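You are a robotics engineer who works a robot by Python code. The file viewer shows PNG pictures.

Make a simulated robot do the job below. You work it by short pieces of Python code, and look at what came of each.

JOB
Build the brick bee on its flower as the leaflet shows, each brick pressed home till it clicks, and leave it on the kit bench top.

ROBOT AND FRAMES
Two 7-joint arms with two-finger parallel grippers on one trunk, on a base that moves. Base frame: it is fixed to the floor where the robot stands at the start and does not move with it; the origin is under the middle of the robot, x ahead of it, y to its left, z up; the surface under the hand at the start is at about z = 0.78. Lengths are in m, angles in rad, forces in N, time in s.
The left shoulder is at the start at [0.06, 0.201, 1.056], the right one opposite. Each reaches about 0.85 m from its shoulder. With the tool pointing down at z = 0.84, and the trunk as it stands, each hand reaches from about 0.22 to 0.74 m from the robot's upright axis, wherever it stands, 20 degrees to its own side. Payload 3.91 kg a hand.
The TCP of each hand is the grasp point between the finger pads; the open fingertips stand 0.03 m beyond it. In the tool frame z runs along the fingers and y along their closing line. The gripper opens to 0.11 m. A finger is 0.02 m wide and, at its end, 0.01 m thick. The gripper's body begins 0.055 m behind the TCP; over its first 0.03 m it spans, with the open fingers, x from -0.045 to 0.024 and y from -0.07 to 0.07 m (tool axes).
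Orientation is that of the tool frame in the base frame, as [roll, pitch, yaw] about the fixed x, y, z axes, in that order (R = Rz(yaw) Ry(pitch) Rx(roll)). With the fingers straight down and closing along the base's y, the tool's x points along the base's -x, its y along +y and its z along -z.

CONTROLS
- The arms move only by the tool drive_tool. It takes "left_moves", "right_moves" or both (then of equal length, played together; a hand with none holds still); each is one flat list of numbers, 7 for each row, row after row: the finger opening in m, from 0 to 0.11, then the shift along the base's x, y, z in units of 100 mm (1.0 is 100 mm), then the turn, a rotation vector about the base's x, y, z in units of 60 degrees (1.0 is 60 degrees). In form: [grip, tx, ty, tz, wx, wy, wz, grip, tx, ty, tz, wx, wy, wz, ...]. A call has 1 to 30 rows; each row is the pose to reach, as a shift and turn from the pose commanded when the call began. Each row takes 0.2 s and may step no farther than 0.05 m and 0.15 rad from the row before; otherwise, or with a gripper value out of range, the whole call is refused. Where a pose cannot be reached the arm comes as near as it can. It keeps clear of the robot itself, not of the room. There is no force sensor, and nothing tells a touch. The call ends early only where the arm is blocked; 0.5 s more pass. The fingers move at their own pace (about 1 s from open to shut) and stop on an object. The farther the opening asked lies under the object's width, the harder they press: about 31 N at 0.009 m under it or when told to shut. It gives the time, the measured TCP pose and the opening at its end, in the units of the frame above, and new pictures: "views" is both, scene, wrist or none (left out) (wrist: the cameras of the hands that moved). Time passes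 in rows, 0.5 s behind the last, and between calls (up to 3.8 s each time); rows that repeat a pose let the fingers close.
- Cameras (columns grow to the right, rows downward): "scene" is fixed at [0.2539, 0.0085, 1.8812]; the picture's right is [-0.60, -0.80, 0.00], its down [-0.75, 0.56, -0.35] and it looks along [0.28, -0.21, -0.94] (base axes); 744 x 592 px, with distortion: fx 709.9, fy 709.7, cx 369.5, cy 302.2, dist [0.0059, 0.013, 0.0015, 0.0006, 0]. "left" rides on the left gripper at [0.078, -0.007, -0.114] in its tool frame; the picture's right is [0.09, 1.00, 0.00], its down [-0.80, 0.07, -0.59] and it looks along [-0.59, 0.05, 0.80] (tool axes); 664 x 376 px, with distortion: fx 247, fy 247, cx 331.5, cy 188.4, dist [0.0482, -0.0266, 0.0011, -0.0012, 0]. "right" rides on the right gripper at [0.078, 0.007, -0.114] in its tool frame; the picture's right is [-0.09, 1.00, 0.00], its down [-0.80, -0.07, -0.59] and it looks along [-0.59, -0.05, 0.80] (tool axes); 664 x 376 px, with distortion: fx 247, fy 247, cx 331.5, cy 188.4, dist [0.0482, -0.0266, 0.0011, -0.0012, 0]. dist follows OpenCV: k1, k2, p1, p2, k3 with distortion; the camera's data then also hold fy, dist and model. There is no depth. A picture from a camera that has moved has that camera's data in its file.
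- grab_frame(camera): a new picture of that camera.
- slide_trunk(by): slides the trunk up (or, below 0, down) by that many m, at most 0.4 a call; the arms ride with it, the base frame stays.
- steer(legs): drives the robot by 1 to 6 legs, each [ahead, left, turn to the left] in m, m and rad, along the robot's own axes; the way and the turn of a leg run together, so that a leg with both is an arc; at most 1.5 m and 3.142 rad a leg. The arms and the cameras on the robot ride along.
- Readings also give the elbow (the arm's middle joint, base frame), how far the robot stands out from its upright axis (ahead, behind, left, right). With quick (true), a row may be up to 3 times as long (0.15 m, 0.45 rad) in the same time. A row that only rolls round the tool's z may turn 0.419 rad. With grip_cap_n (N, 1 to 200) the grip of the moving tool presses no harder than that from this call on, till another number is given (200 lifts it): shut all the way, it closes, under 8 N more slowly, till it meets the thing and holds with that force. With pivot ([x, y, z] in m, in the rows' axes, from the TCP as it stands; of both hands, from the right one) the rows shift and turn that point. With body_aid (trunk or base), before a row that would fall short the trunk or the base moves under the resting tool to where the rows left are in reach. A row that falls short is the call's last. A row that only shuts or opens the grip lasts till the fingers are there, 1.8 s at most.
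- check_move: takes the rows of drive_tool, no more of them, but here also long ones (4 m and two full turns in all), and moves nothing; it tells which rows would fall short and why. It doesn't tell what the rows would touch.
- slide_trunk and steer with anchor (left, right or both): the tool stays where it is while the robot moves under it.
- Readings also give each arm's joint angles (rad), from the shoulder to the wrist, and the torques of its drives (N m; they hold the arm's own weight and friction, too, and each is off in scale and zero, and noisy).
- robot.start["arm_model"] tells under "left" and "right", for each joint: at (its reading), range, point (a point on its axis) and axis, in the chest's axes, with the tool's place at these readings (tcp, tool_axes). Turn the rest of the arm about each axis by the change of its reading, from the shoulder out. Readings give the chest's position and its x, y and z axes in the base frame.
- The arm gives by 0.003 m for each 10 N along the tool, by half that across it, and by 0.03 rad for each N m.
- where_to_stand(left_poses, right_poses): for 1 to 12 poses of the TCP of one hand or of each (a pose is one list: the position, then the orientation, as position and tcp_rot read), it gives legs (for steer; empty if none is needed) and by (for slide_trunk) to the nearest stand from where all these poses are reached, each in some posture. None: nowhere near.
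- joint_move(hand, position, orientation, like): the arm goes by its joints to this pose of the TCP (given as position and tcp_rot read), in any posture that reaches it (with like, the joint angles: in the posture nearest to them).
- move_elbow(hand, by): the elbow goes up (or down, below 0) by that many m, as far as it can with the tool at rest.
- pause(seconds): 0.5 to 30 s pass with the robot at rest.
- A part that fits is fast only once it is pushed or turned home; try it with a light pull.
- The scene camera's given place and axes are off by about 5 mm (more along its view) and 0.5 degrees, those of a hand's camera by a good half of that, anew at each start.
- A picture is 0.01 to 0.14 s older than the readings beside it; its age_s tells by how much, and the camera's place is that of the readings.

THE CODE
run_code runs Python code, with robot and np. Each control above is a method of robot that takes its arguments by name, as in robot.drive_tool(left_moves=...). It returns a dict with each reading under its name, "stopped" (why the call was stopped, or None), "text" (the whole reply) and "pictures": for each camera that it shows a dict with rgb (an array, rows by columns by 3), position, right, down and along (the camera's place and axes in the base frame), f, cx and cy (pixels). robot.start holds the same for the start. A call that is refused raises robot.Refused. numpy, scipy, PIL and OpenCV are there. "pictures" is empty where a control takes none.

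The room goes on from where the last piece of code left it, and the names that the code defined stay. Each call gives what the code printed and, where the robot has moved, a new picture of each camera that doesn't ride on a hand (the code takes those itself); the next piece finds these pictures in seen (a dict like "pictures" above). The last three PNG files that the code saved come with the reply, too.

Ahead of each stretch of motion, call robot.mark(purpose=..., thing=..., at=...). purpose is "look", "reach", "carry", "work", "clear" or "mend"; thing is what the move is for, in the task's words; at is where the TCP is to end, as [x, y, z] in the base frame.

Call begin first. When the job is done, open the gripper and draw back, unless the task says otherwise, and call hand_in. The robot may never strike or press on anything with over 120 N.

Request:
begin()

```text
The code runs in /workdir/runs/start0.
t: 0.0
left_position: [0.474, -0.0434, 1.0729]
left_tcp_rot: [3.141, -0.002, 3.141]
left_gripper_width: 0.1098
left_joint angles: [-0.686, 0.737, -0.086, 1.251, -0.23, 1.368, 0.688]
left_joint torques: [-5.85, -13.69, 2.35, -5.65, -0.01, 0.14, -0.08]
left_elbow: [0.2366, 0.1528, 1.3387]
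right_position: [0.3214, -0.4983, 1.011]
right_tcp_rot: [-3.141, 0.0, -3.14]
right_gripper_width: 0.11
right_joint angles: [0.642, 0.12, -0.07, 1.721, -0.288, 1.084, -0.606]
right_joint torques: [-2.85, -11.81, 1.84, -4.37, 0.05, -0.04, -0.17]
right_elbow: [0.0906, -0.3375, 1.3623]
trunk travel left (down, up): [-0.5, 0.09]
robot x, y, heading: [0.003, 0.0017, 0.003]
stands out: [0.526, 0.287, 0.297, 0.567]
chest position: [0.0012, -0.001, 1.0552]
chest axes: [[1.0, 0.0, -0.0016], [0.0, 1.0, 0.0012], [0.0016, -0.0012, 1.0]]
at 0 s; pictures: scene
```

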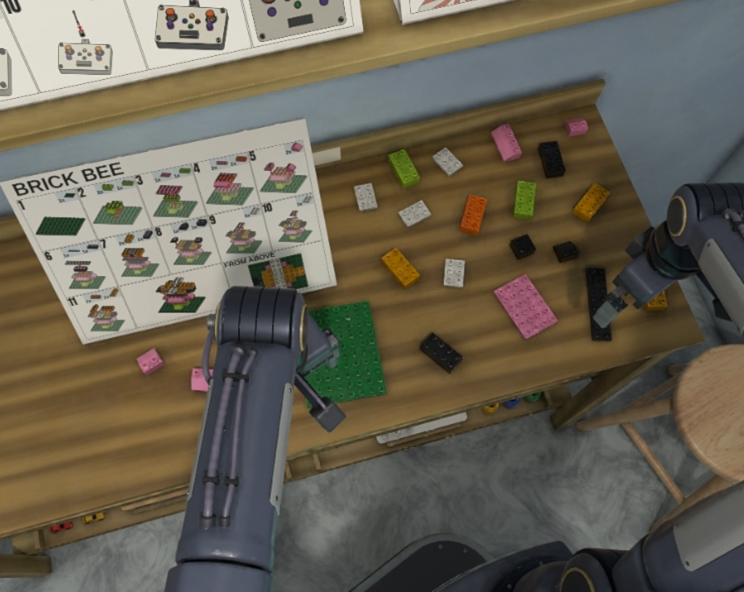

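```python
import numpy as np, cv2
from PIL import Image
print(robot.start.keys())
print({k:v for k,v in robot.start.items() if k not in('pictures','text')})
P={}
for c in ['scene','left','right']:
    r=robot.grab_frame(camera=c)
    p=r['pictures'][c]; P[c]=p
    print(c,{k:v for k,v in p.items() if k!='rgb'})
    Image.fromarray(p['rgb']).save(f'{c}0.png')
im=Image.fromarray(P['scene']['rgb']).crop((0,110,350,350)).resize((1750,1200),Image.LANCZOS); im.save('leaf.png')
```

```text
dict_keys(['stopped', 'text', 't', 'left_position', 'left_tcp_rot', 'left_gripper_width', 'left_joint angles', 'left_joint torques', 'left_elbow', 'right_position', 'right_tcp_rot', 'right_gripper_width', 'right_joint angles', 'right_joint torques', 'right_elbow', 'trunk travel left (down, up)', 'robot x, y, heading', 'stands out', 'chest position', 'chest axes', 'pictures', 'arm_model'])
{'stopped': None, 't': 0.0, 'left_position': [0.474, -0.0434, 1.0729], 'left_tcp_rot': [3.141, -0.002, 3.141], 'left_gripper_width': 0.1098, 'left_joint angles': [-0.686, 0.737, -0.086, 1.251, -0.23, 1.368, 0.688], 'left_joint torques': [-5.85, -13.69, 2.35, -5.65, -0.01, 0.14, -0.08], 'left_elbow': [0.2366, 0.1528, 1.3387], 'right_position': [0.3214, -0.4983, 1.011], 'right_tcp_rot': [-3.141, 0.0, -3.14], 'right_gripper_width': 0.11, 'right_joint angles': [0.642, 0.12, -0.07, 1.721, -0.288, 1.084, -0.606], 'right_joint torques': [-2.85, -11.81, 1.84, -4.37, 0.05, -0.04, -0.17], 'right_elbow': [0.0906, -0.3375, 1.3623], 'trunk travel left (down, up)': [-0.5, 0.09], 'robot x, y, heading': [0.003, 0.0017, 0.003], 'stands out': [0.526, 0.287, 0.297, 0.567], 'chest position': [0.0012, -0.001, 1.0552], 'chest axes': [[1.0, 0.0, -0.0016], [0.0, 1.0, 0.0012], [0.0016, -0.0012, 1.0]], 'arm_model': {'left': {'at': [-0.68539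, 0.73583, -0.0857, 1.25123, -0.23126, 1.36747, 0.68679], 'range': [[-2.25147, 2.25147], [-1.46608, 2.05949], [-2.56563, 2.56563], [0.03491, 2.6529], [-2.86234, 2.86234], [-2.00713, 2.00713], [-3.00197, 3.00197]], 'point': [[0.0586, 0.1473, -0.151], [0.0583, 0.2027, 0.0001], [0.1109, 0.1881, 0.0856], [0.2335, 0.1541, 0.285], [0.3092, 0.092, 0.2651], [0.47, -0.0398, 0.2228], [0.4701, -0.0399, 0.1528]], 'axis': [[-0.0015, 0.3441, 0.939], [0.6334, 0.7269, -0.2654], [-0.5183, 0.1439, -0.843], [0.5819, 0.7817, -0.2244], [-0.7578, 0.6213, 0.1994], [0.634, 0.7733, 0.0002], [-0.0021, 0.0015, 1.0]], 'slides': [False, False, False, False, False, False, False], 'tcp': [0.4704, -0.0401, 0.0178], 'tool_axes': [[-1.0, 0.0, -0.0021], [0.0, 1.0, -0.0015], [0.0021, -0.0015, -1.0]]}, 'right': {'at': [0.64315, 0.12043, -0.07016, 1.72107, -0.28815, 1.08315, -0.60511], 'range': [[-2.25147, 2.25147], [-1.46608, 2.05949], [-2.56563, 2.56563], [0.03491, 2.6529], [-2.86234, 2.86234], [-2.00713, 2.00713], [-3.00197, 3.00197]], 'point': [[0.0586, -0.1451, -0.1507], [0.0583, -0.2001, 0.0006], [0.0679, -0.2414, 0.0927], [0.0903, -0.3377, 0.3077], [0.1631, -0.3878, 0.2612], [0.3176, -0.4945, 0.1624], [0.3178, -0.4946, 0.0924]], 'axis': [[0.0015, 0.3418, -0.9398], [0.5993, 0.752, 0.2744], [0.0946, -0.4069, 0.9086], [0.6535, 0.7139, 0.2517], [0.7284, -0.5026, -0.4657], [0.5681, 0.823, 0.0003], [0.0028, -0.0016, -1.0]], 'slides': [False, False, False, False, False, False, False], 'tcp': [0.3182, -0.4948, -0.0426], 'tool_axes': [[-1.0, -0.001, -0.0028], [-0.001, 1.0, -0.0016], [0.0028, -0.0016, -1.0]]}}}
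scene {'position': array([0.2539, 0.0085, 1.8812]), 'right': array([-0.5992, -0.8006,  0.    ]), 'down': array([-0.7504,  0.5616, -0.3486]), 'along': array([ 0.2791, -0.2089, -0.9373]), 'f': 709.9, 'cx': 369.5, 'cy': 302.2, 'fy': 709.7, 'dist': array([0.0059, 0.013 , 0.0015, 0.0006, 0.    ]), 'model': 'radial', 'age_s': 0.046}
left {'position': array([ 0.3959, -0.0487,  1.1851]), 'right': array([-0.0889,  0.996 ,  0.0012]), 'down': array([0.8019, 0.0708, 0.5933]), 'along': array([ 0.5909,  0.0538, -0.805 ]), 'f': 247.0, 'cx': 331.5, 'cy': 188.4, 'fy': 247.0, 'dist': array([ 0.0482, -0.0266,  0.0011, -0.0012,  0.    ]), 'model': 'radial', 'age_s': 0.023}
right {'position': array([ 0.2442, -0.4909,  1.1249]), 'right': array([8.750e-02, 9.962e-01, 9.000e-04]), 'down': array([ 0.8003, -0.0707,  0.5955]), 'along': array([ 0.5933, -0.0513, -0.8033]), 'f': 247.0, 'cx': 331.5, 'cy': 188.4, 'fy': 247.0, 'dist': array([ 0.0482, -0.0266,  0.0011, -0.0012,  0.    ]), 'model': 'radial', 'age_s': 0.021}
at 0 s; pictures: left0.png, right0.png, leaf.png
```

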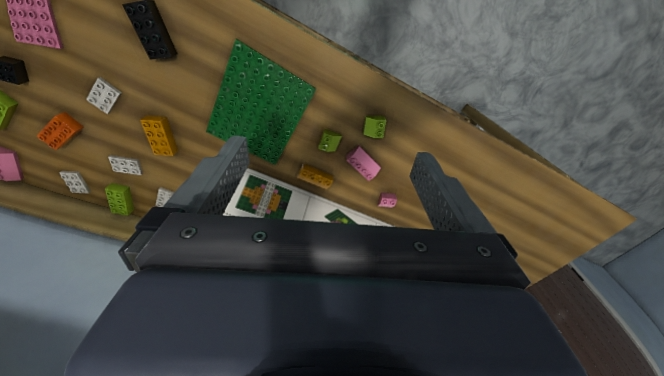

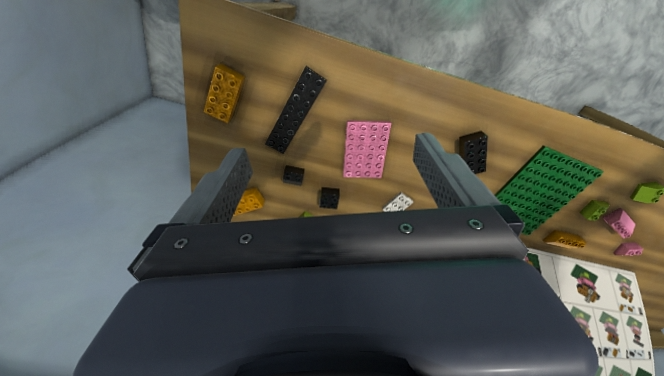

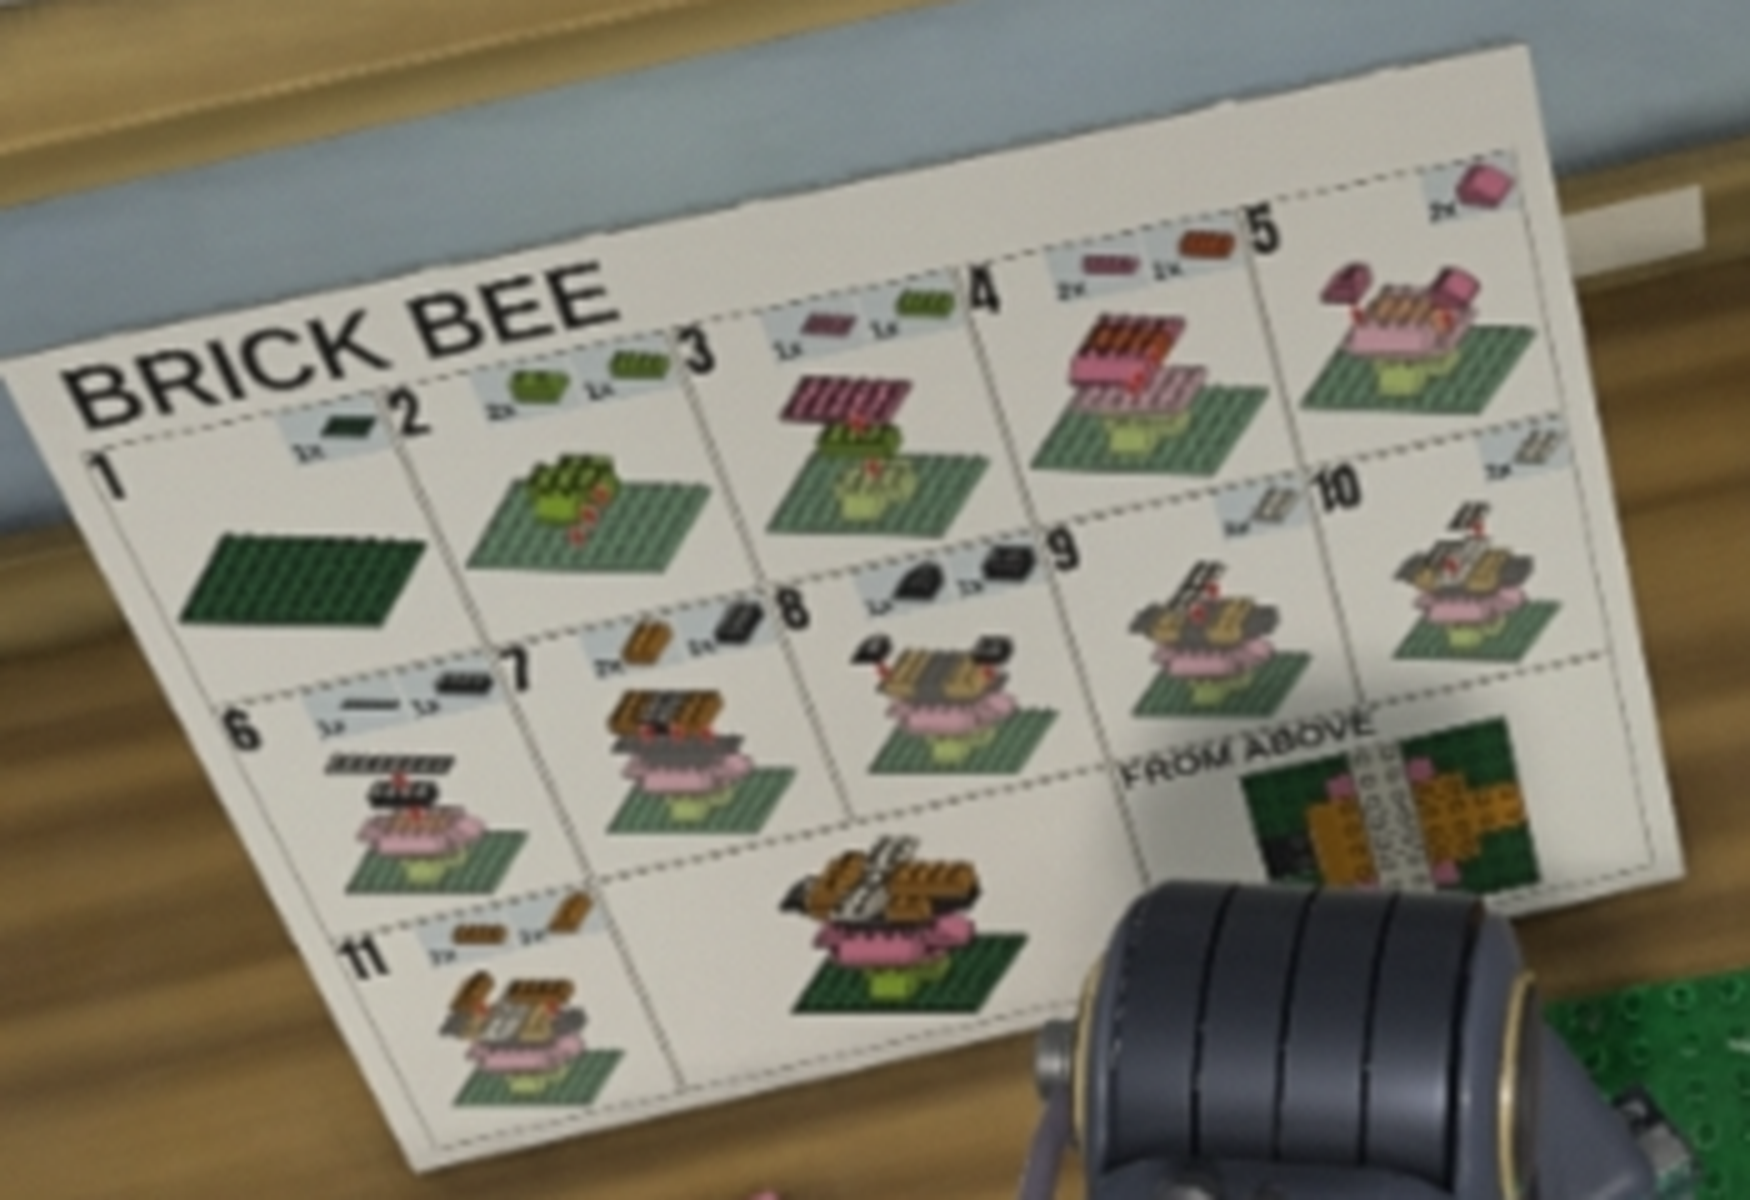

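```python
from scipy.spatial.transform import Rotation as Rot
def cam(p):
    R=np.array([p['right'],p['down'],p['along']],float)
    U,_,Vt=np.linalg.svd(R); R=U@Vt
    K=np.array([[p['f'],0,p['cx']],[0,p.get('fy',p['f']),p['cy']],[0,0,1.]])
    return R,np.array(p['position'],float),K,np.array(p['dist'],float)
def proj(p,X):
    R,C,K,d=cam(p); X=np.asarray(X,float); sh=X.shape
    Xc=(X.reshape(-1,3)-C)@R.T
    x=Xc[:,0]/Xc[:,2]; y=Xc[:,1]/Xc[:,2]; r2=x*x+y*y
    k=1+d[0]*r2+d[1]*r2*r2+d[4]*r2**3
    xd=x*k+2*d[2]*x*y+d[3]*(r2+2*x*x); yd=y*k+d[2]*(r2+2*y*y)+2*d[3]*x*y
    uv=np.c_[K[0,0]*xd+K[0,2],K[1,1]*yd+K[1,2]]
    uv[(Xc[:,2]<=0)|(r2>3.2)]=-1e4
    return uv.reshape(sh[:-1]+(2,))
def ray(p,uv):
    R,C,K,d=cam(p); uv=np.asarray(uv,float).reshape(-1,1,2)
    n=cv2.undistortPointsIter(uv,K,d,None,None,(cv2.TERM_CRITERIA_COUNT|cv2.TERM_CRITERIA_EPS,60,1e-9)).reshape(-1,2)
    D=np.c_[n,np.ones(len(n))]@R
    return C,D
def back(p,uv,z):
    C,D=ray(p,uv); t=(z-C[2])/D[:,2]
    X=C+D*t[:,None]
    return X if len(X)>1 else X[0]
def planeview(p,O,U,V,w,h,s,interp=cv2.INTER_CUBIC):
    # image col along U, row along V, s m/px, O at centre
    a,b=np.meshgrid((np.arange(w)-w/2)*s,(np.arange(h)-h/2)*s)
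    X=np.array(O)+a[...,None]*np.array(U)+b[...,None]*np.array(V)
    uv=proj(p,X).astype(np.float32)
    return cv2.remap(p['rgb'],uv[...,0],uv[...,1],interp)
def topview(p,cx,cy,z,w,h,s,grid=0.05):
    im=planeview(p,[cx,cy,z],[0,-1,0],[-1,0,0],w,h,s).copy()
    if grid:
        for x in np.arange(-1,2,grid):
            r=int(round(h/2-(x-cx)/s))
            if 0<=r<h: cv2.line(im,(0,r),(12,r),(255,255,0),1); cv2.putText(im,f'{x:.2f}',(14,r+4),0,0.4,(255,255,0),1)
        for y in np.arange(-1,2,grid):
            c=int(round(w/2-(y-cy)/s))
            if 0<=c<w: cv2.line(im,(c,0),(c,12),(255,255,0),1); cv2.putText(im,f'{y:.2f}',(c-15,24),0,0.4,(255,255,0),1)
    return im
def save(im,n): Image.fromarray(im).save(n)
def avg(c,n=8):
    ps=[robot.grab_frame(camera=c)['pictures'][c] for i in range(n)]
    p=dict(ps[-1]); p['rgb']=np.mean([q['rgb'].astype(float) for q in ps],0).round().astype(np.uint8); 
    print('noise',np.std(ps[0]['rgb'].astype(float)-ps[-1]['rgb']))
    return p
S0=avg('scene'); L0=avg('left'); R0=avg('right')
save(topview(S0,0.5,-0.15,0.78,1500,1100,0.0008),'top.png')
save(topview(L0,0.5,-0.15,0.78,1500,1100,0.0008),'topL.png')
save(topview(R0,0.5,-0.15,0.78,1500,1100,0.0008),'topR.png')
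```

```text
noise 1.0829931005139581
noise 1.1380276892056003
noise 2.511446079017248
at 0 s; pictures: top.png, topL.png, topR.png
```

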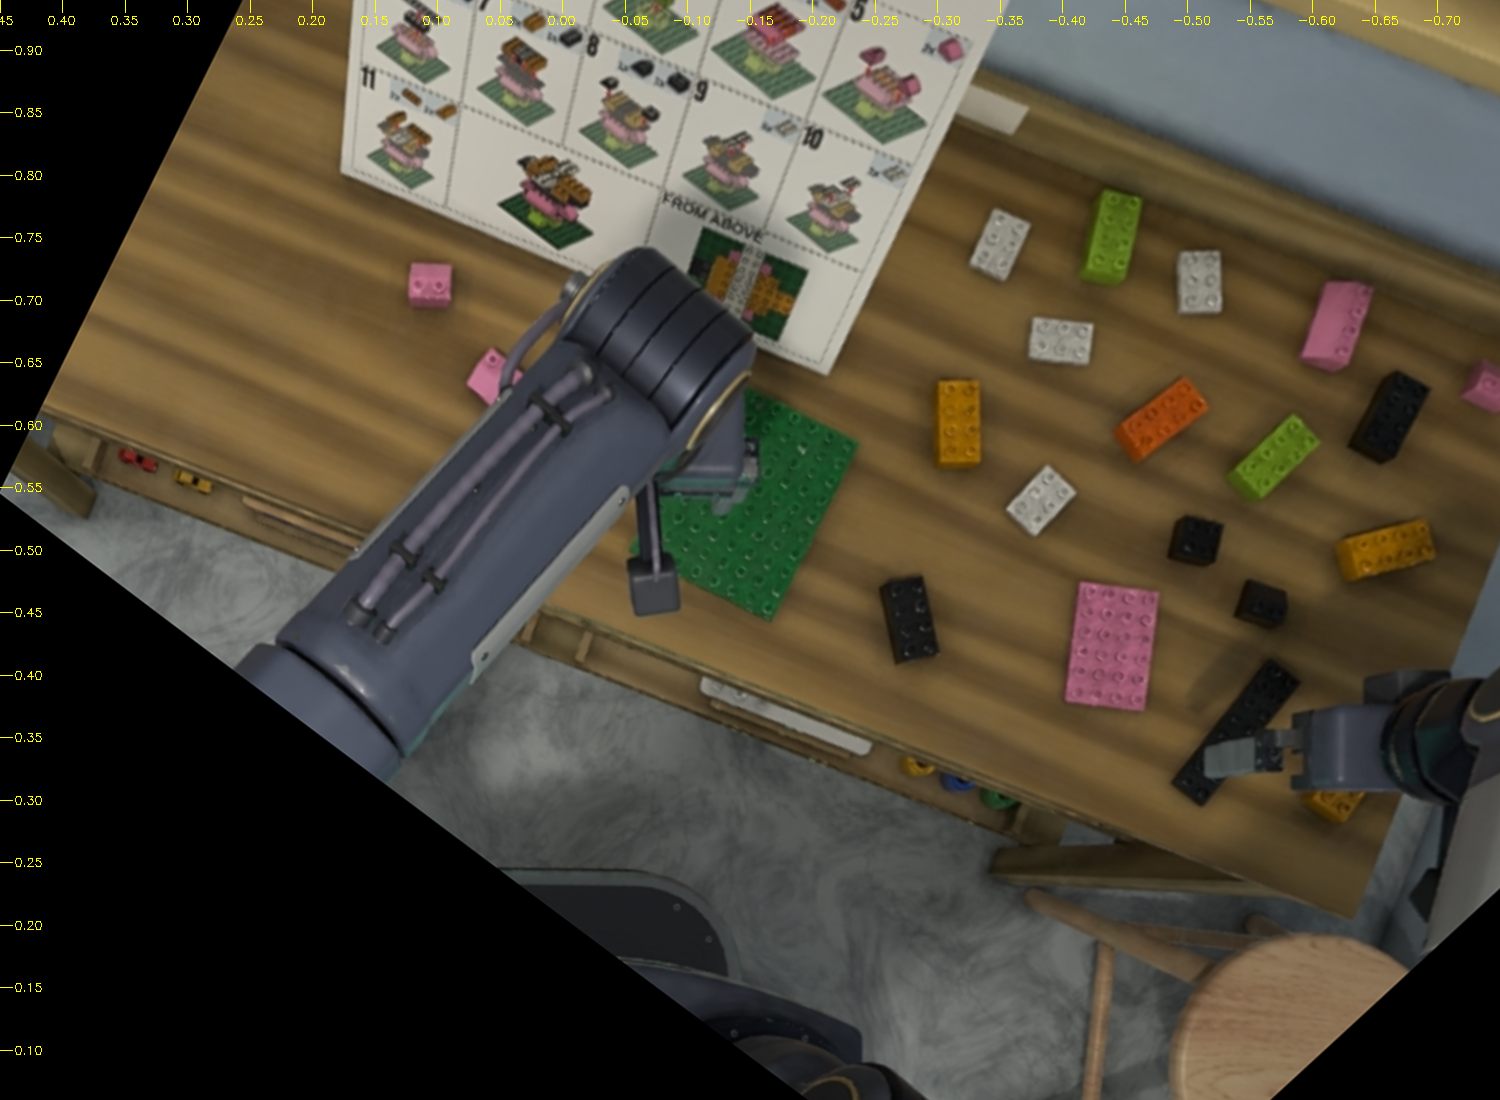

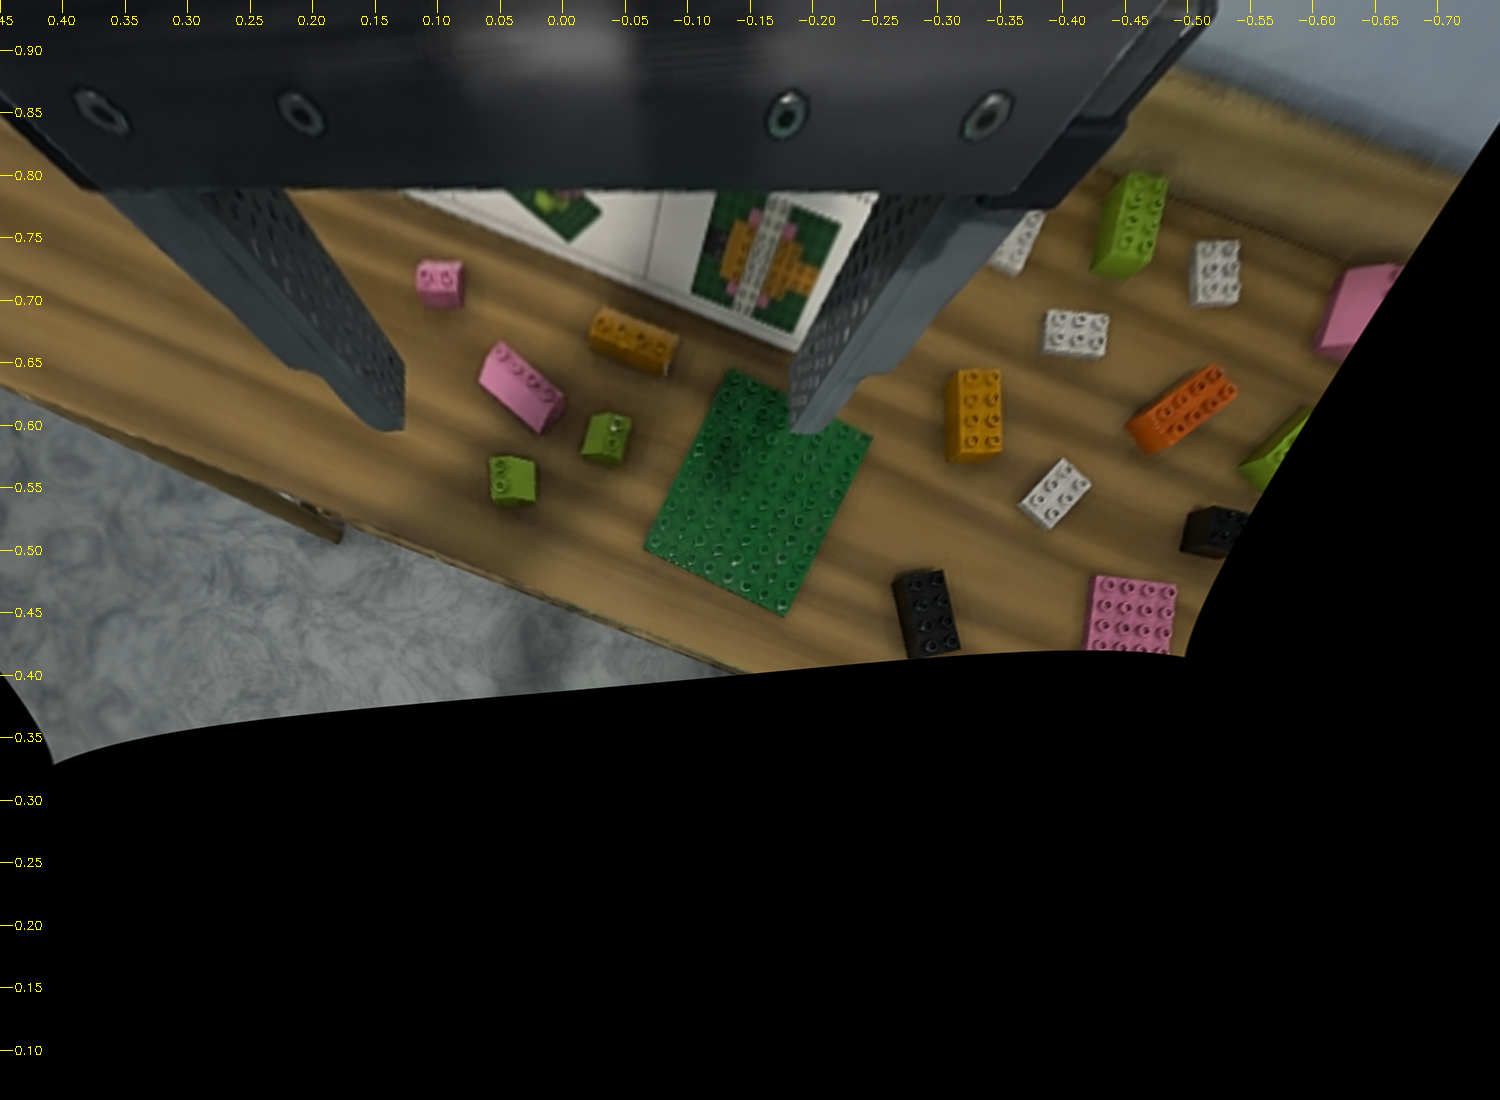

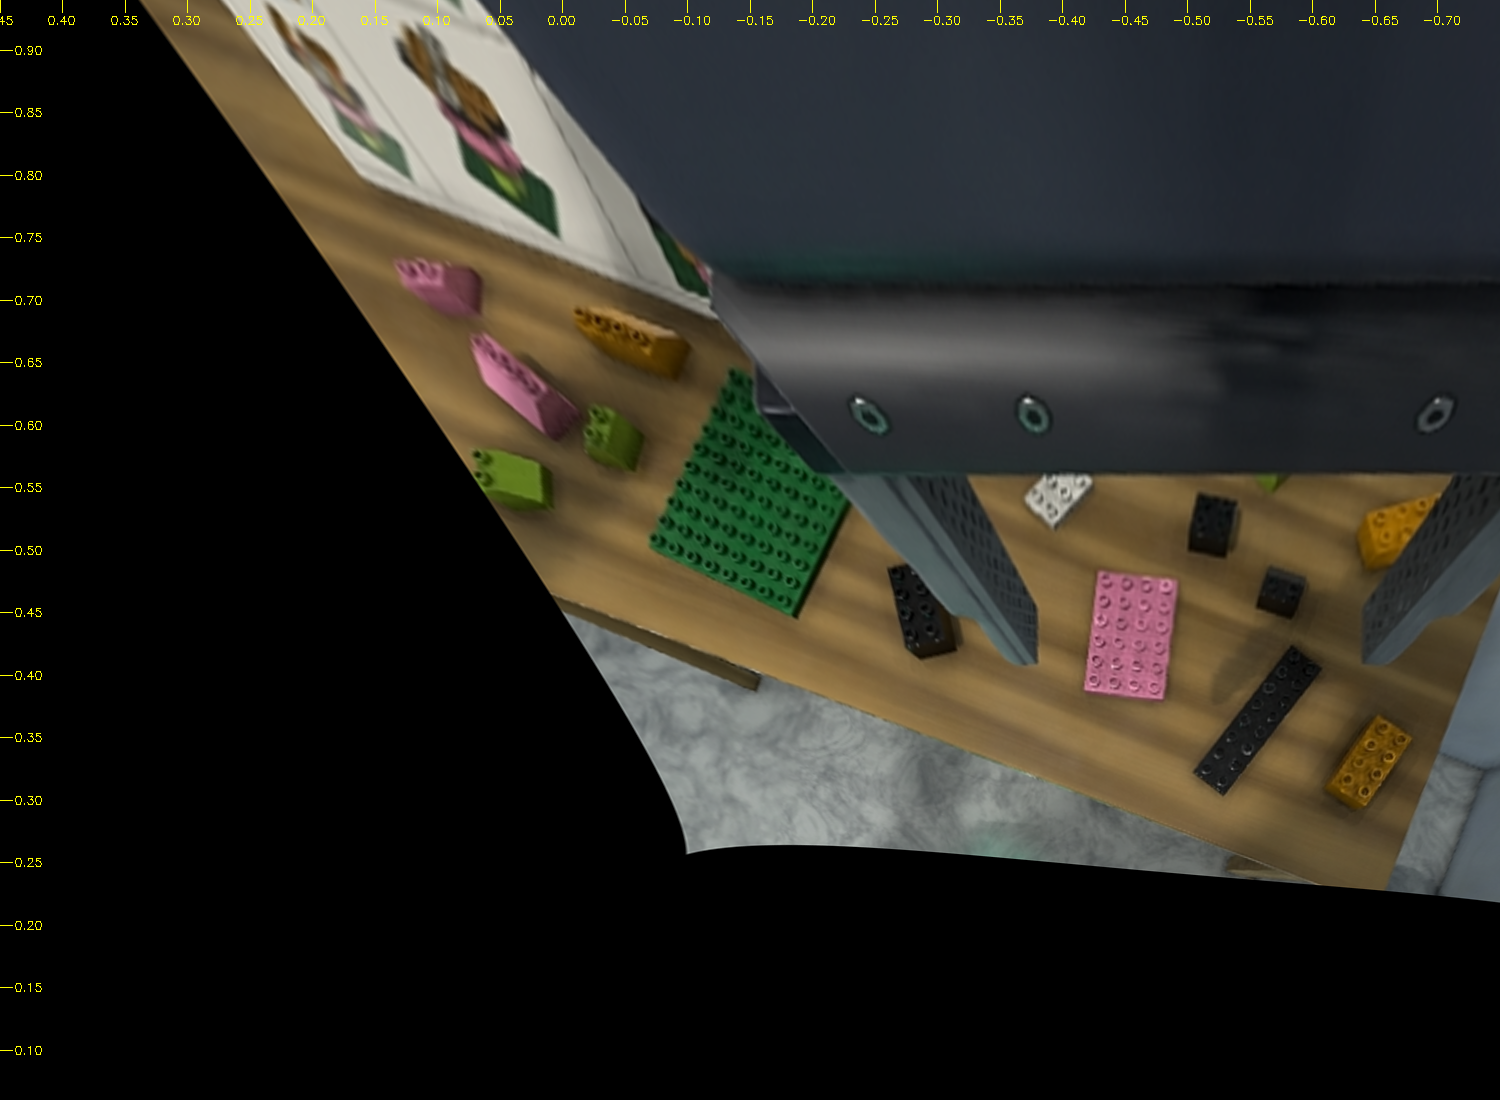

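```python
from scipy.optimize import least_squares
uvL=np.array([[0.3,181.5],[305.2,118.5],[336.8,285],[82.5,344]])
def leafpts(q):
    x,y,yaw,lean,w,h=q
    U=np.array([np.sin(yaw),-np.cos(yaw),0]); Bk=np.array([np.cos(yaw),np.sin(yaw),0])
    Up=Bk*np.sin(lean)+np.array([0,0,1])*np.cos(lean)
    O=np.array([x,y,0.782])
    return np.array([O-U*w/2+Up*h,O+U*w/2+Up*h,O+U*w/2,O-U*w/2]),O,U,Up
r=least_squares(lambda q:(proj(S0,leafpts(q)[0])-uvL).ravel(),[0.72,0,-0.38,0.5,0.42,0.3])
print(r.x,r.fun)
LP,LO,LU,LUp=leafpts(r.x); print(LP); LH=r.x[5]; LW=r.x[4]
LN=np.cross(LU,LUp); print(LN)
save(planeview(S0,LO+LUp*LH/2,LU,-LUp,1760,1280,0.00025,cv2.INTER_LANCZOS4),'leafrect.png')
```

```text
[ 0.71979109 -0.01713053 -0.4000869   0.55987384  0.42253353  0.2966434 ] [-0.03935847  0.09669053 -0.44133282  0.01133626  0.57414964  0.2085612
 -0.00441587 -0.32990898]
[[ 0.94717885  0.11608987  1.03335252]
 [ 0.78260272 -0.27307498  1.03335252]
 [ 0.63750303 -0.21171295  0.782     ]
 [ 0.80207915  0.1774519   0.782     ]]
[-0.78040668  0.3300306   0.5310793 ]
at 0 s; pictures: leafrect.png
```

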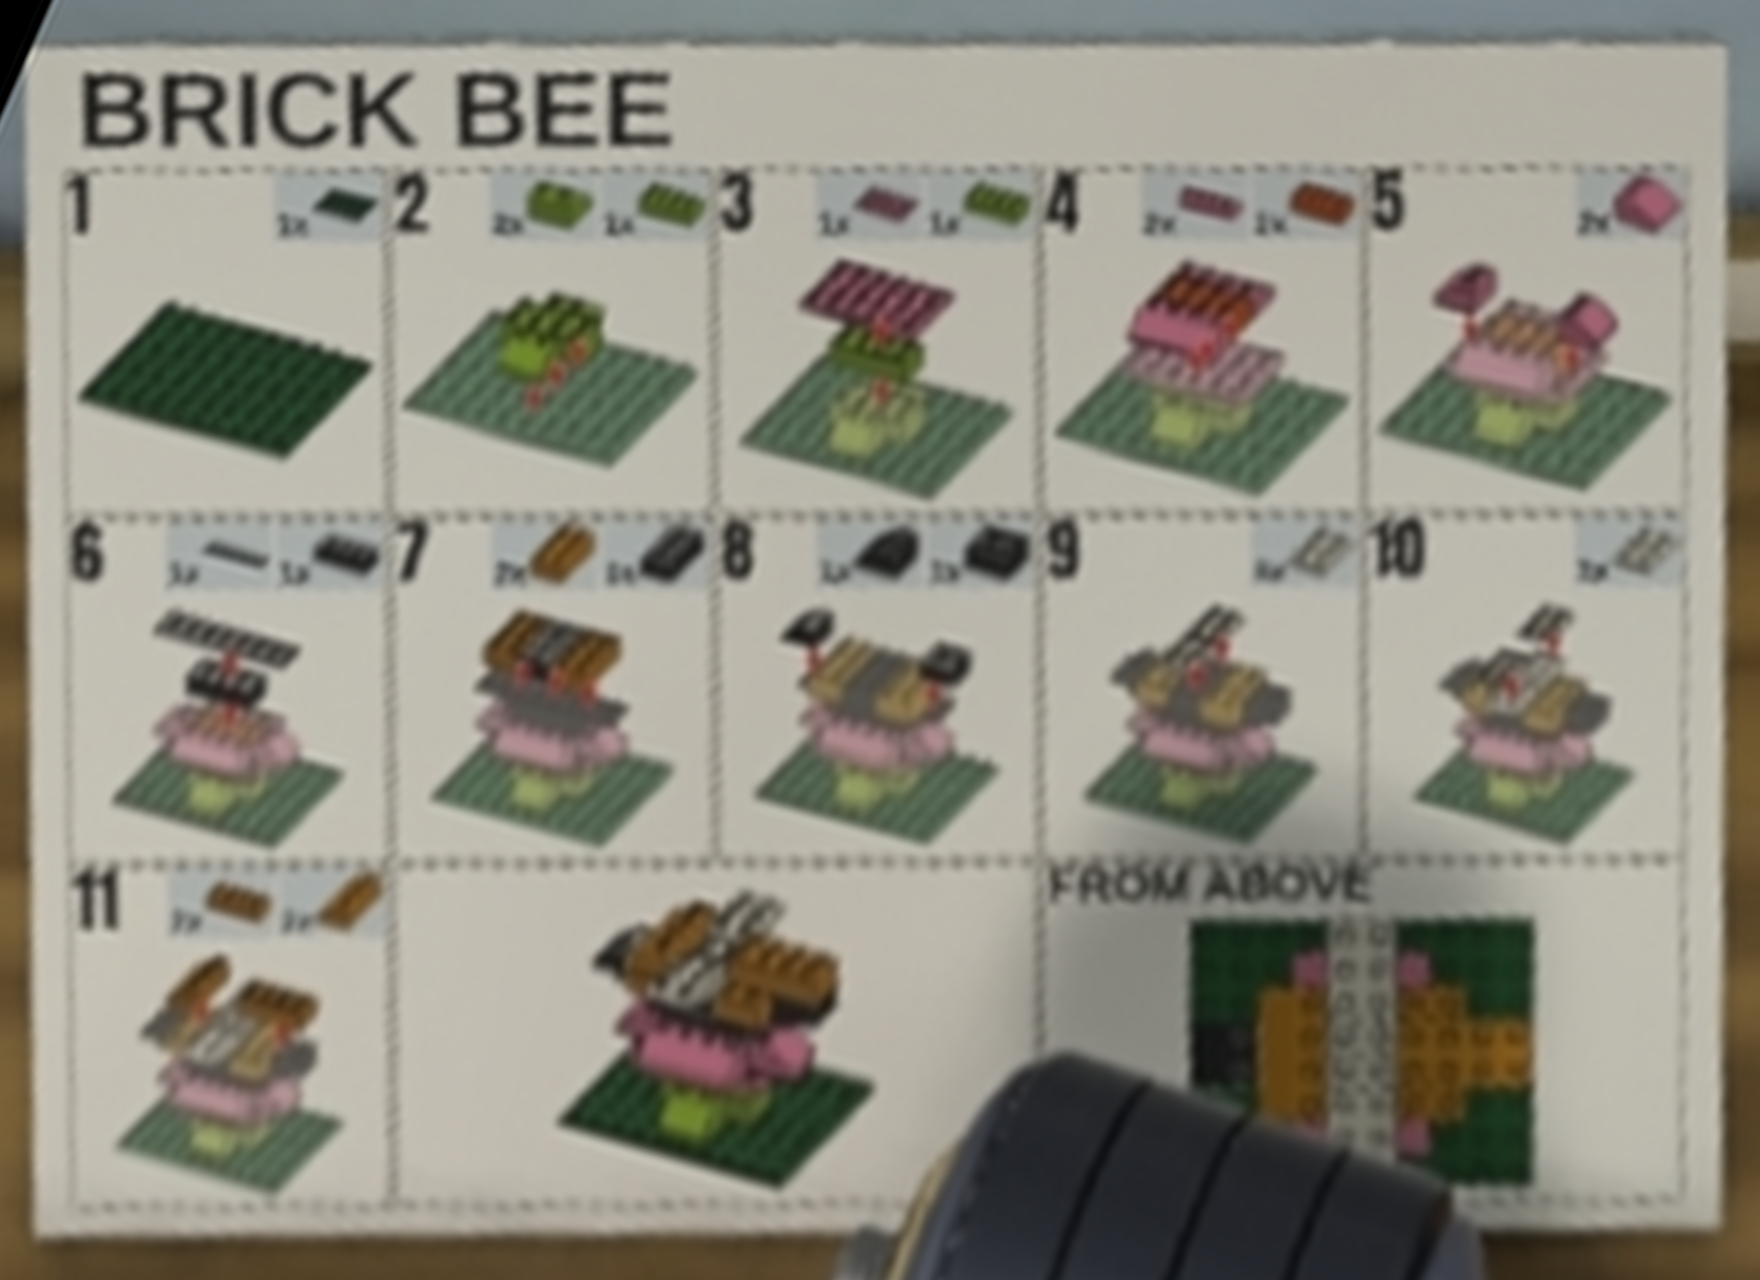

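```python
im=cv2.resize(S0['rgb'][330:592,300:744],None,fx=3.5,fy=3.5,interpolation=cv2.INTER_CUBIC)
im=(255*(im/255.)**0.6).astype(np.uint8); save(im,'a.png')
for z,n in((0.0,'b.png'),(0.25,'c.png')):
    im=topview(S0,0.35,-0.35,z,1100,700,0.0014,grid=0.1); im=(255*(im/255.)**0.6).astype(np.uint8); save(im,n)
far=[[0.63,-0.735,0.82],[0.68,-0.62,0.82],[0.75,-0.44,0.82],[0.745,-0.35,0.81],[0.545,-0.155,0.82],[0.545,-0.155,0.98],[0.33,-0.64,0.82]]
r=robot.where_to_stand(right_poses=[p+[np.pi,0,np.pi-0.4] for p in far],left_poses=[[0.71,0.10,0.82,np.pi,0,np.pi],[0.545,-0.155,0.82,np.pi,0,np.pi]])
print(r['text'])
```

```text
legs: [[0.15, -0.075, 0.0], [0.0, 0.0, 0.262]]
by: 0.0
at 0 s; pictures: scene, a.png, b.png, c.png
```

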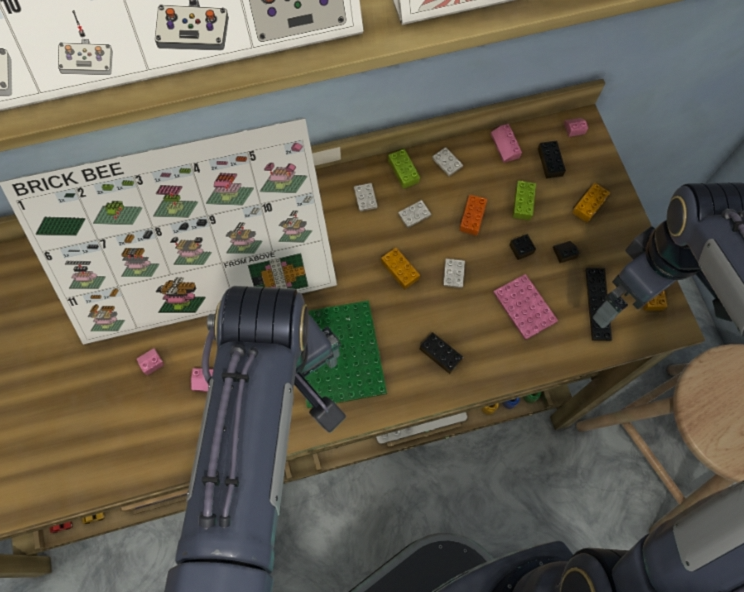

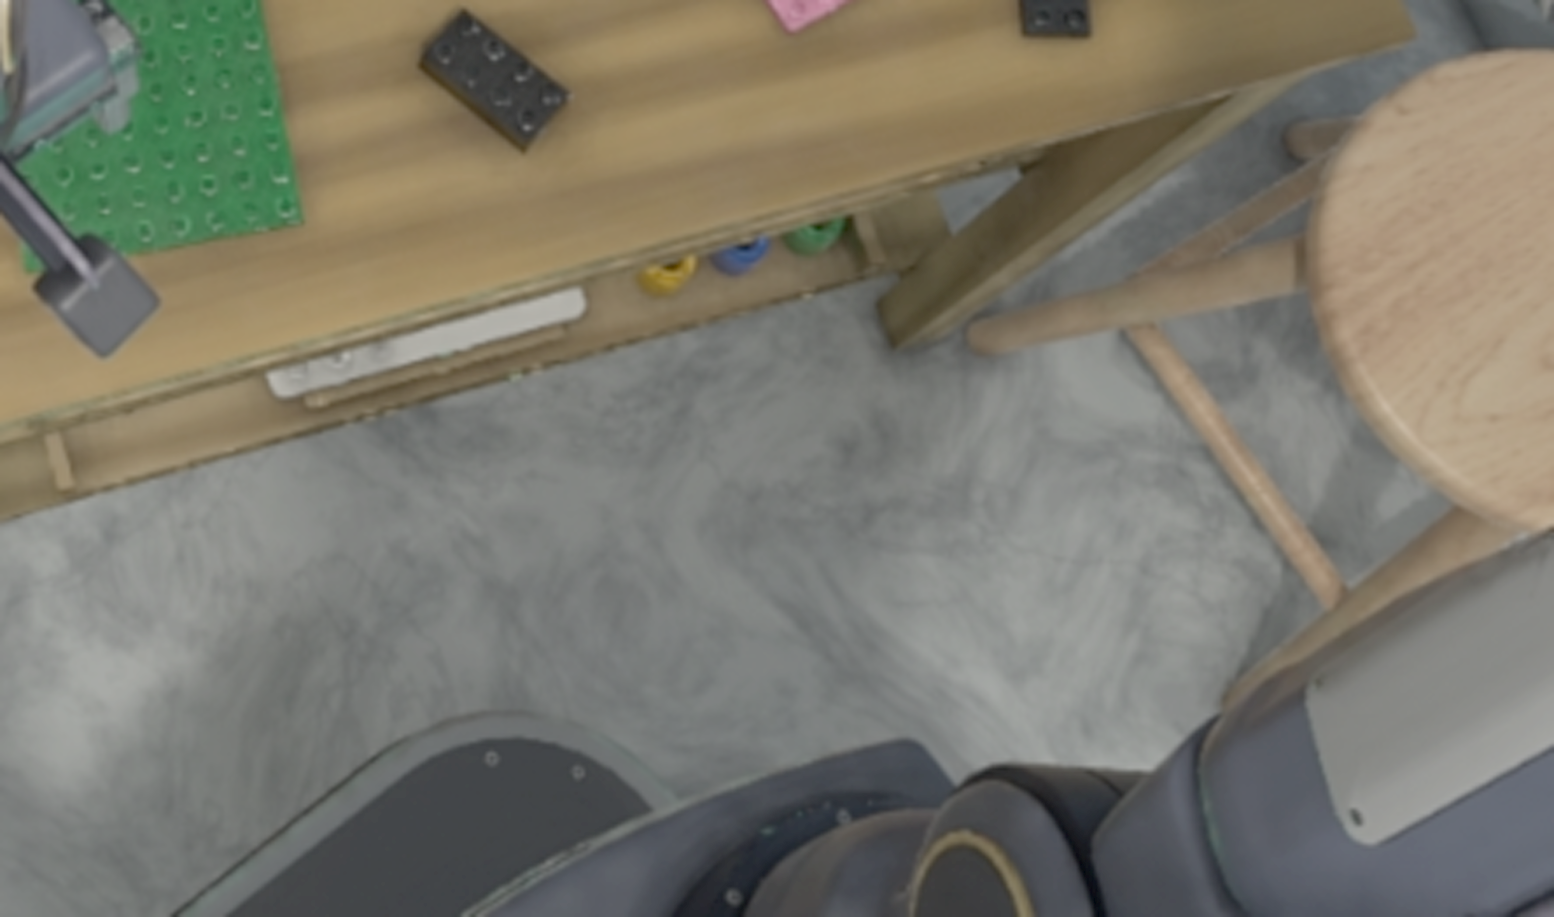

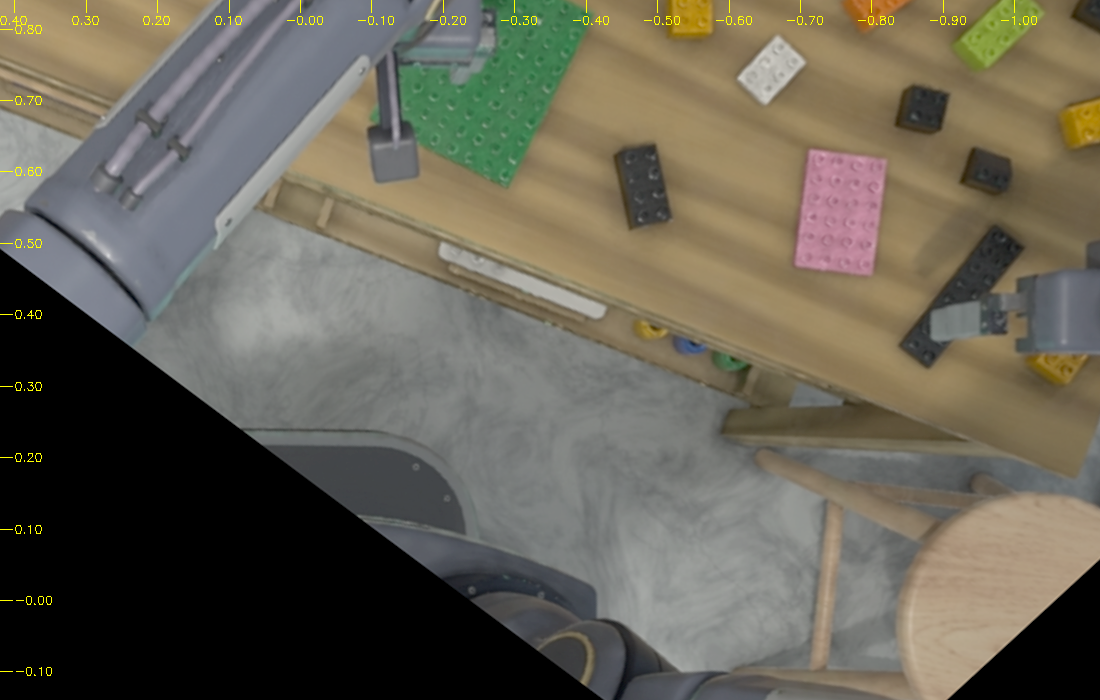

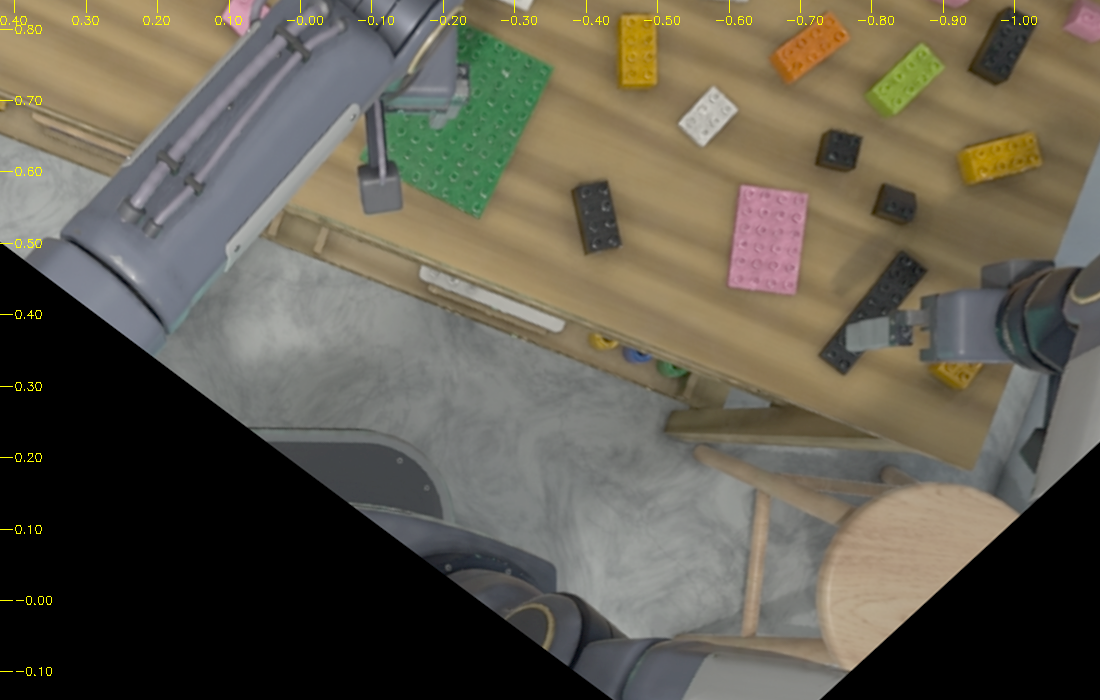

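```python
import os; print(os.cpu_count())
import importlib
for m in ['numba','torch','matplotlib','skimage','mujoco','jax']:
    print(m, importlib.util.find_spec(m) is not None)
AM=robot.start['arm_model']
def fk(h,q,pts=False):
    m=AM[h]; R=np.eye(3); t=np.zeros(3); ax=[];pt=[]
    for i in range(7):
        a=np.array(m['axis'][i]); a=a/np.linalg.norm(a); p=np.array(m['point'][i])
        ax.append(R@a); pt.append(R@p+t)
        Ri=Rot.from_rotvec(a*(q[i]-m['at'][i])).as_matrix()
        t=t+R@(p-Ri@p); R=R@Ri
    X=R@np.array(m['tcp'])+t; T=R@np.array(m['tool_axes']).T
    return (X,T,np.array(ax),np.array(pt)) if pts else (X,T)
def Rdown(psi): # tool down, psi = heading of the tool's -x (camera look direction)
    return Rot.from_euler('xyz',[np.pi,0,np.pi+psi]).as_matrix()
def ik(h,X,T,stand,q0=None,zc=1.0552):
    Rs=Rot.from_euler('z',stand[2]).as_matrix()
    Xc=Rs.T@(np.array(X)-[stand[0],stand[1],zc]); Tc=Rs.T@T
    m=AM[h]; rg=np.array(m['range']); q0=np.array(m['at'] if q0 is None else q0)
    def f(q):
        x,t=fk(h,q); return np.r_[x-Xc,0.3*Rot.from_matrix(t@Tc.T).as_rotvec(),0.0005*(q-q0)]
    r=least_squares(f,np.clip(q0,rg[:,0]+.06,rg[:,1]-.06),bounds=(rg[:,0]+.05,rg[:,1]-.05))
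    return r.x,np.linalg.norm(r.fun[:6])
ub=np.array([np.cos(-0.356),np.sin(-0.356)]); vb=np.array([-ub[1],ub[0]])
tests=[('right',[0.63,-0.745,0.812]),('right',[0.68,-0.625,0.812]),('right',[0.75,-0.445,0.812]),('right',[0.72,-0.52,0.812]),('right',[0.545,-0.155,0.82]),('right',[0.6,-0.18,0.98]),('left',[0.71,0.095,0.812]),('left',[0.6,-0.18,0.98])]
for (u,v,hd) in [(0.11,-0.17,0),(0.11,-0.13,0),(0.11,-0.13,0.1),(0.12,-0.15,-0.1),(0.135,-0.15,-0.25)]:
    st=np.r_[u*ub+v*vb,hd]; out=[]
    for h,X in tests:
        q,e=ik(h,X,Rdown(-0.4),st); out.append(f'{e*1000:.0f}/{q[3]:.2f}')
    print(st.round(3),out)
```

```text
2
numba False
torch False
matplotlib False
skimage False
mujoco True
jax False
[ 0.044 -0.198  0.   ] ['0/0.46', '0/0.59', '1/0.08', '0/0.49', '0/1.36', '0/1.08', '0/0.65', '0/1.14']
[ 0.058 -0.16   0.   ] ['0/0.29', '0/0.57', '0/0.34', '0/0.55', '0/1.50', '0/1.22', '0/0.81', '0/1.14']
[ 0.058 -0.16   0.1  ] ['0/0.48', '0/0.71', '0/0.59', '0/0.72', '0/1.59', '0/1.33', '0/0.64', '0/1.01']
[ 0.06  -0.182 -0.1  ] ['0/0.32', '0/0.50', '5/0.08', '0/0.40', '0/1.37', '0/1.08', '0/0.95', '0/1.30']
[ 0.074 -0.188 -0.25 ] ['2/0.08', '0/0.31', '18/0.08', '2/0.08', '0/1.27', '0/0.96', '0/1.18', '0/1.52']
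at 0 s; pictures: none, as the robot has not moved
```

```python
def uvz(X): return np.array([X[:2]@ub,X[:2]@vb,X[2]]).round(3)
print('corner floor',uvz(back(R0,[152,97],0.0)), uvz(back(R0,[5,178],0.0)))
for name,px in [('ledge low',[520,42]),('ledge mid',[520,27]),('poster bottom',[460,12]),('upstand top',[520,97]),('upstand foot',[520,116])]:
    print(name,[uvz(back(S0,px,z)) for z in (0.78,0.82,0.9,1.0,1.1,1.2)])
im=cv2.resize(S0['rgb'][0:200,300:744],None,fx=3.5,fy=3.5,interpolation=cv2.INTER_CUBIC)
im=(255*(im/255.)**0.8).astype(np.uint8); save(im,'a.png')
im=topview(S0,0.53,-0.53,0.80,1500,1500,0.0004); im=(255*(im/255.)**0.7).astype(np.uint8); save(im,'b.png')
```

```text
corner floor [ 0.931 -1.041  0.   ] [ 1.602 -1.884  0.   ]
ledge low [array([ 1.057, -0.446,  0.78 ]), array([ 1.027, -0.426,  0.82 ]), array([ 0.967, -0.387,  0.9  ]), array([ 0.893, -0.338,  1.   ]), array([ 0.818, -0.288,  1.1  ]), array([ 0.744, -0.239,  1.2  ])]
ledge mid [array([ 1.091, -0.459,  0.78 ]), array([ 1.06 , -0.438,  0.82 ]), array([ 0.997, -0.398,  0.9  ]), array([ 0.92 , -0.348,  1.   ]), array([ 0.842, -0.297,  1.1  ]), array([ 0.764, -0.247,  1.2  ])]
poster bottom [array([ 1.158, -0.359,  0.78 ]), array([ 1.125, -0.343,  0.82 ]), array([ 1.057, -0.31 ,  0.9  ]), array([ 0.974, -0.268,  1.   ]), array([ 0.89 , -0.227,  1.1  ]), array([ 0.806, -0.186,  1.2  ])]
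upstand top [array([ 0.939, -0.402,  0.78 ]), array([ 0.913, -0.384,  0.82 ]), array([ 0.862, -0.347,  0.9  ]), array([ 0.798, -0.302,  1.   ]), array([ 0.734, -0.257,  1.1  ]), array([ 0.67 , -0.212,  1.2  ])]
upstand foot [array([ 0.9  , -0.387,  0.78 ]), array([ 0.876, -0.369,  0.82 ]), array([ 0.827, -0.334,  0.9  ]), array([ 0.767, -0.29 ,  1.   ]), array([ 0.707, -0.246,  1.1  ]), array([ 0.646, -0.203,  1.2  ])]
at 0 s; pictures: a.png, b.png
```

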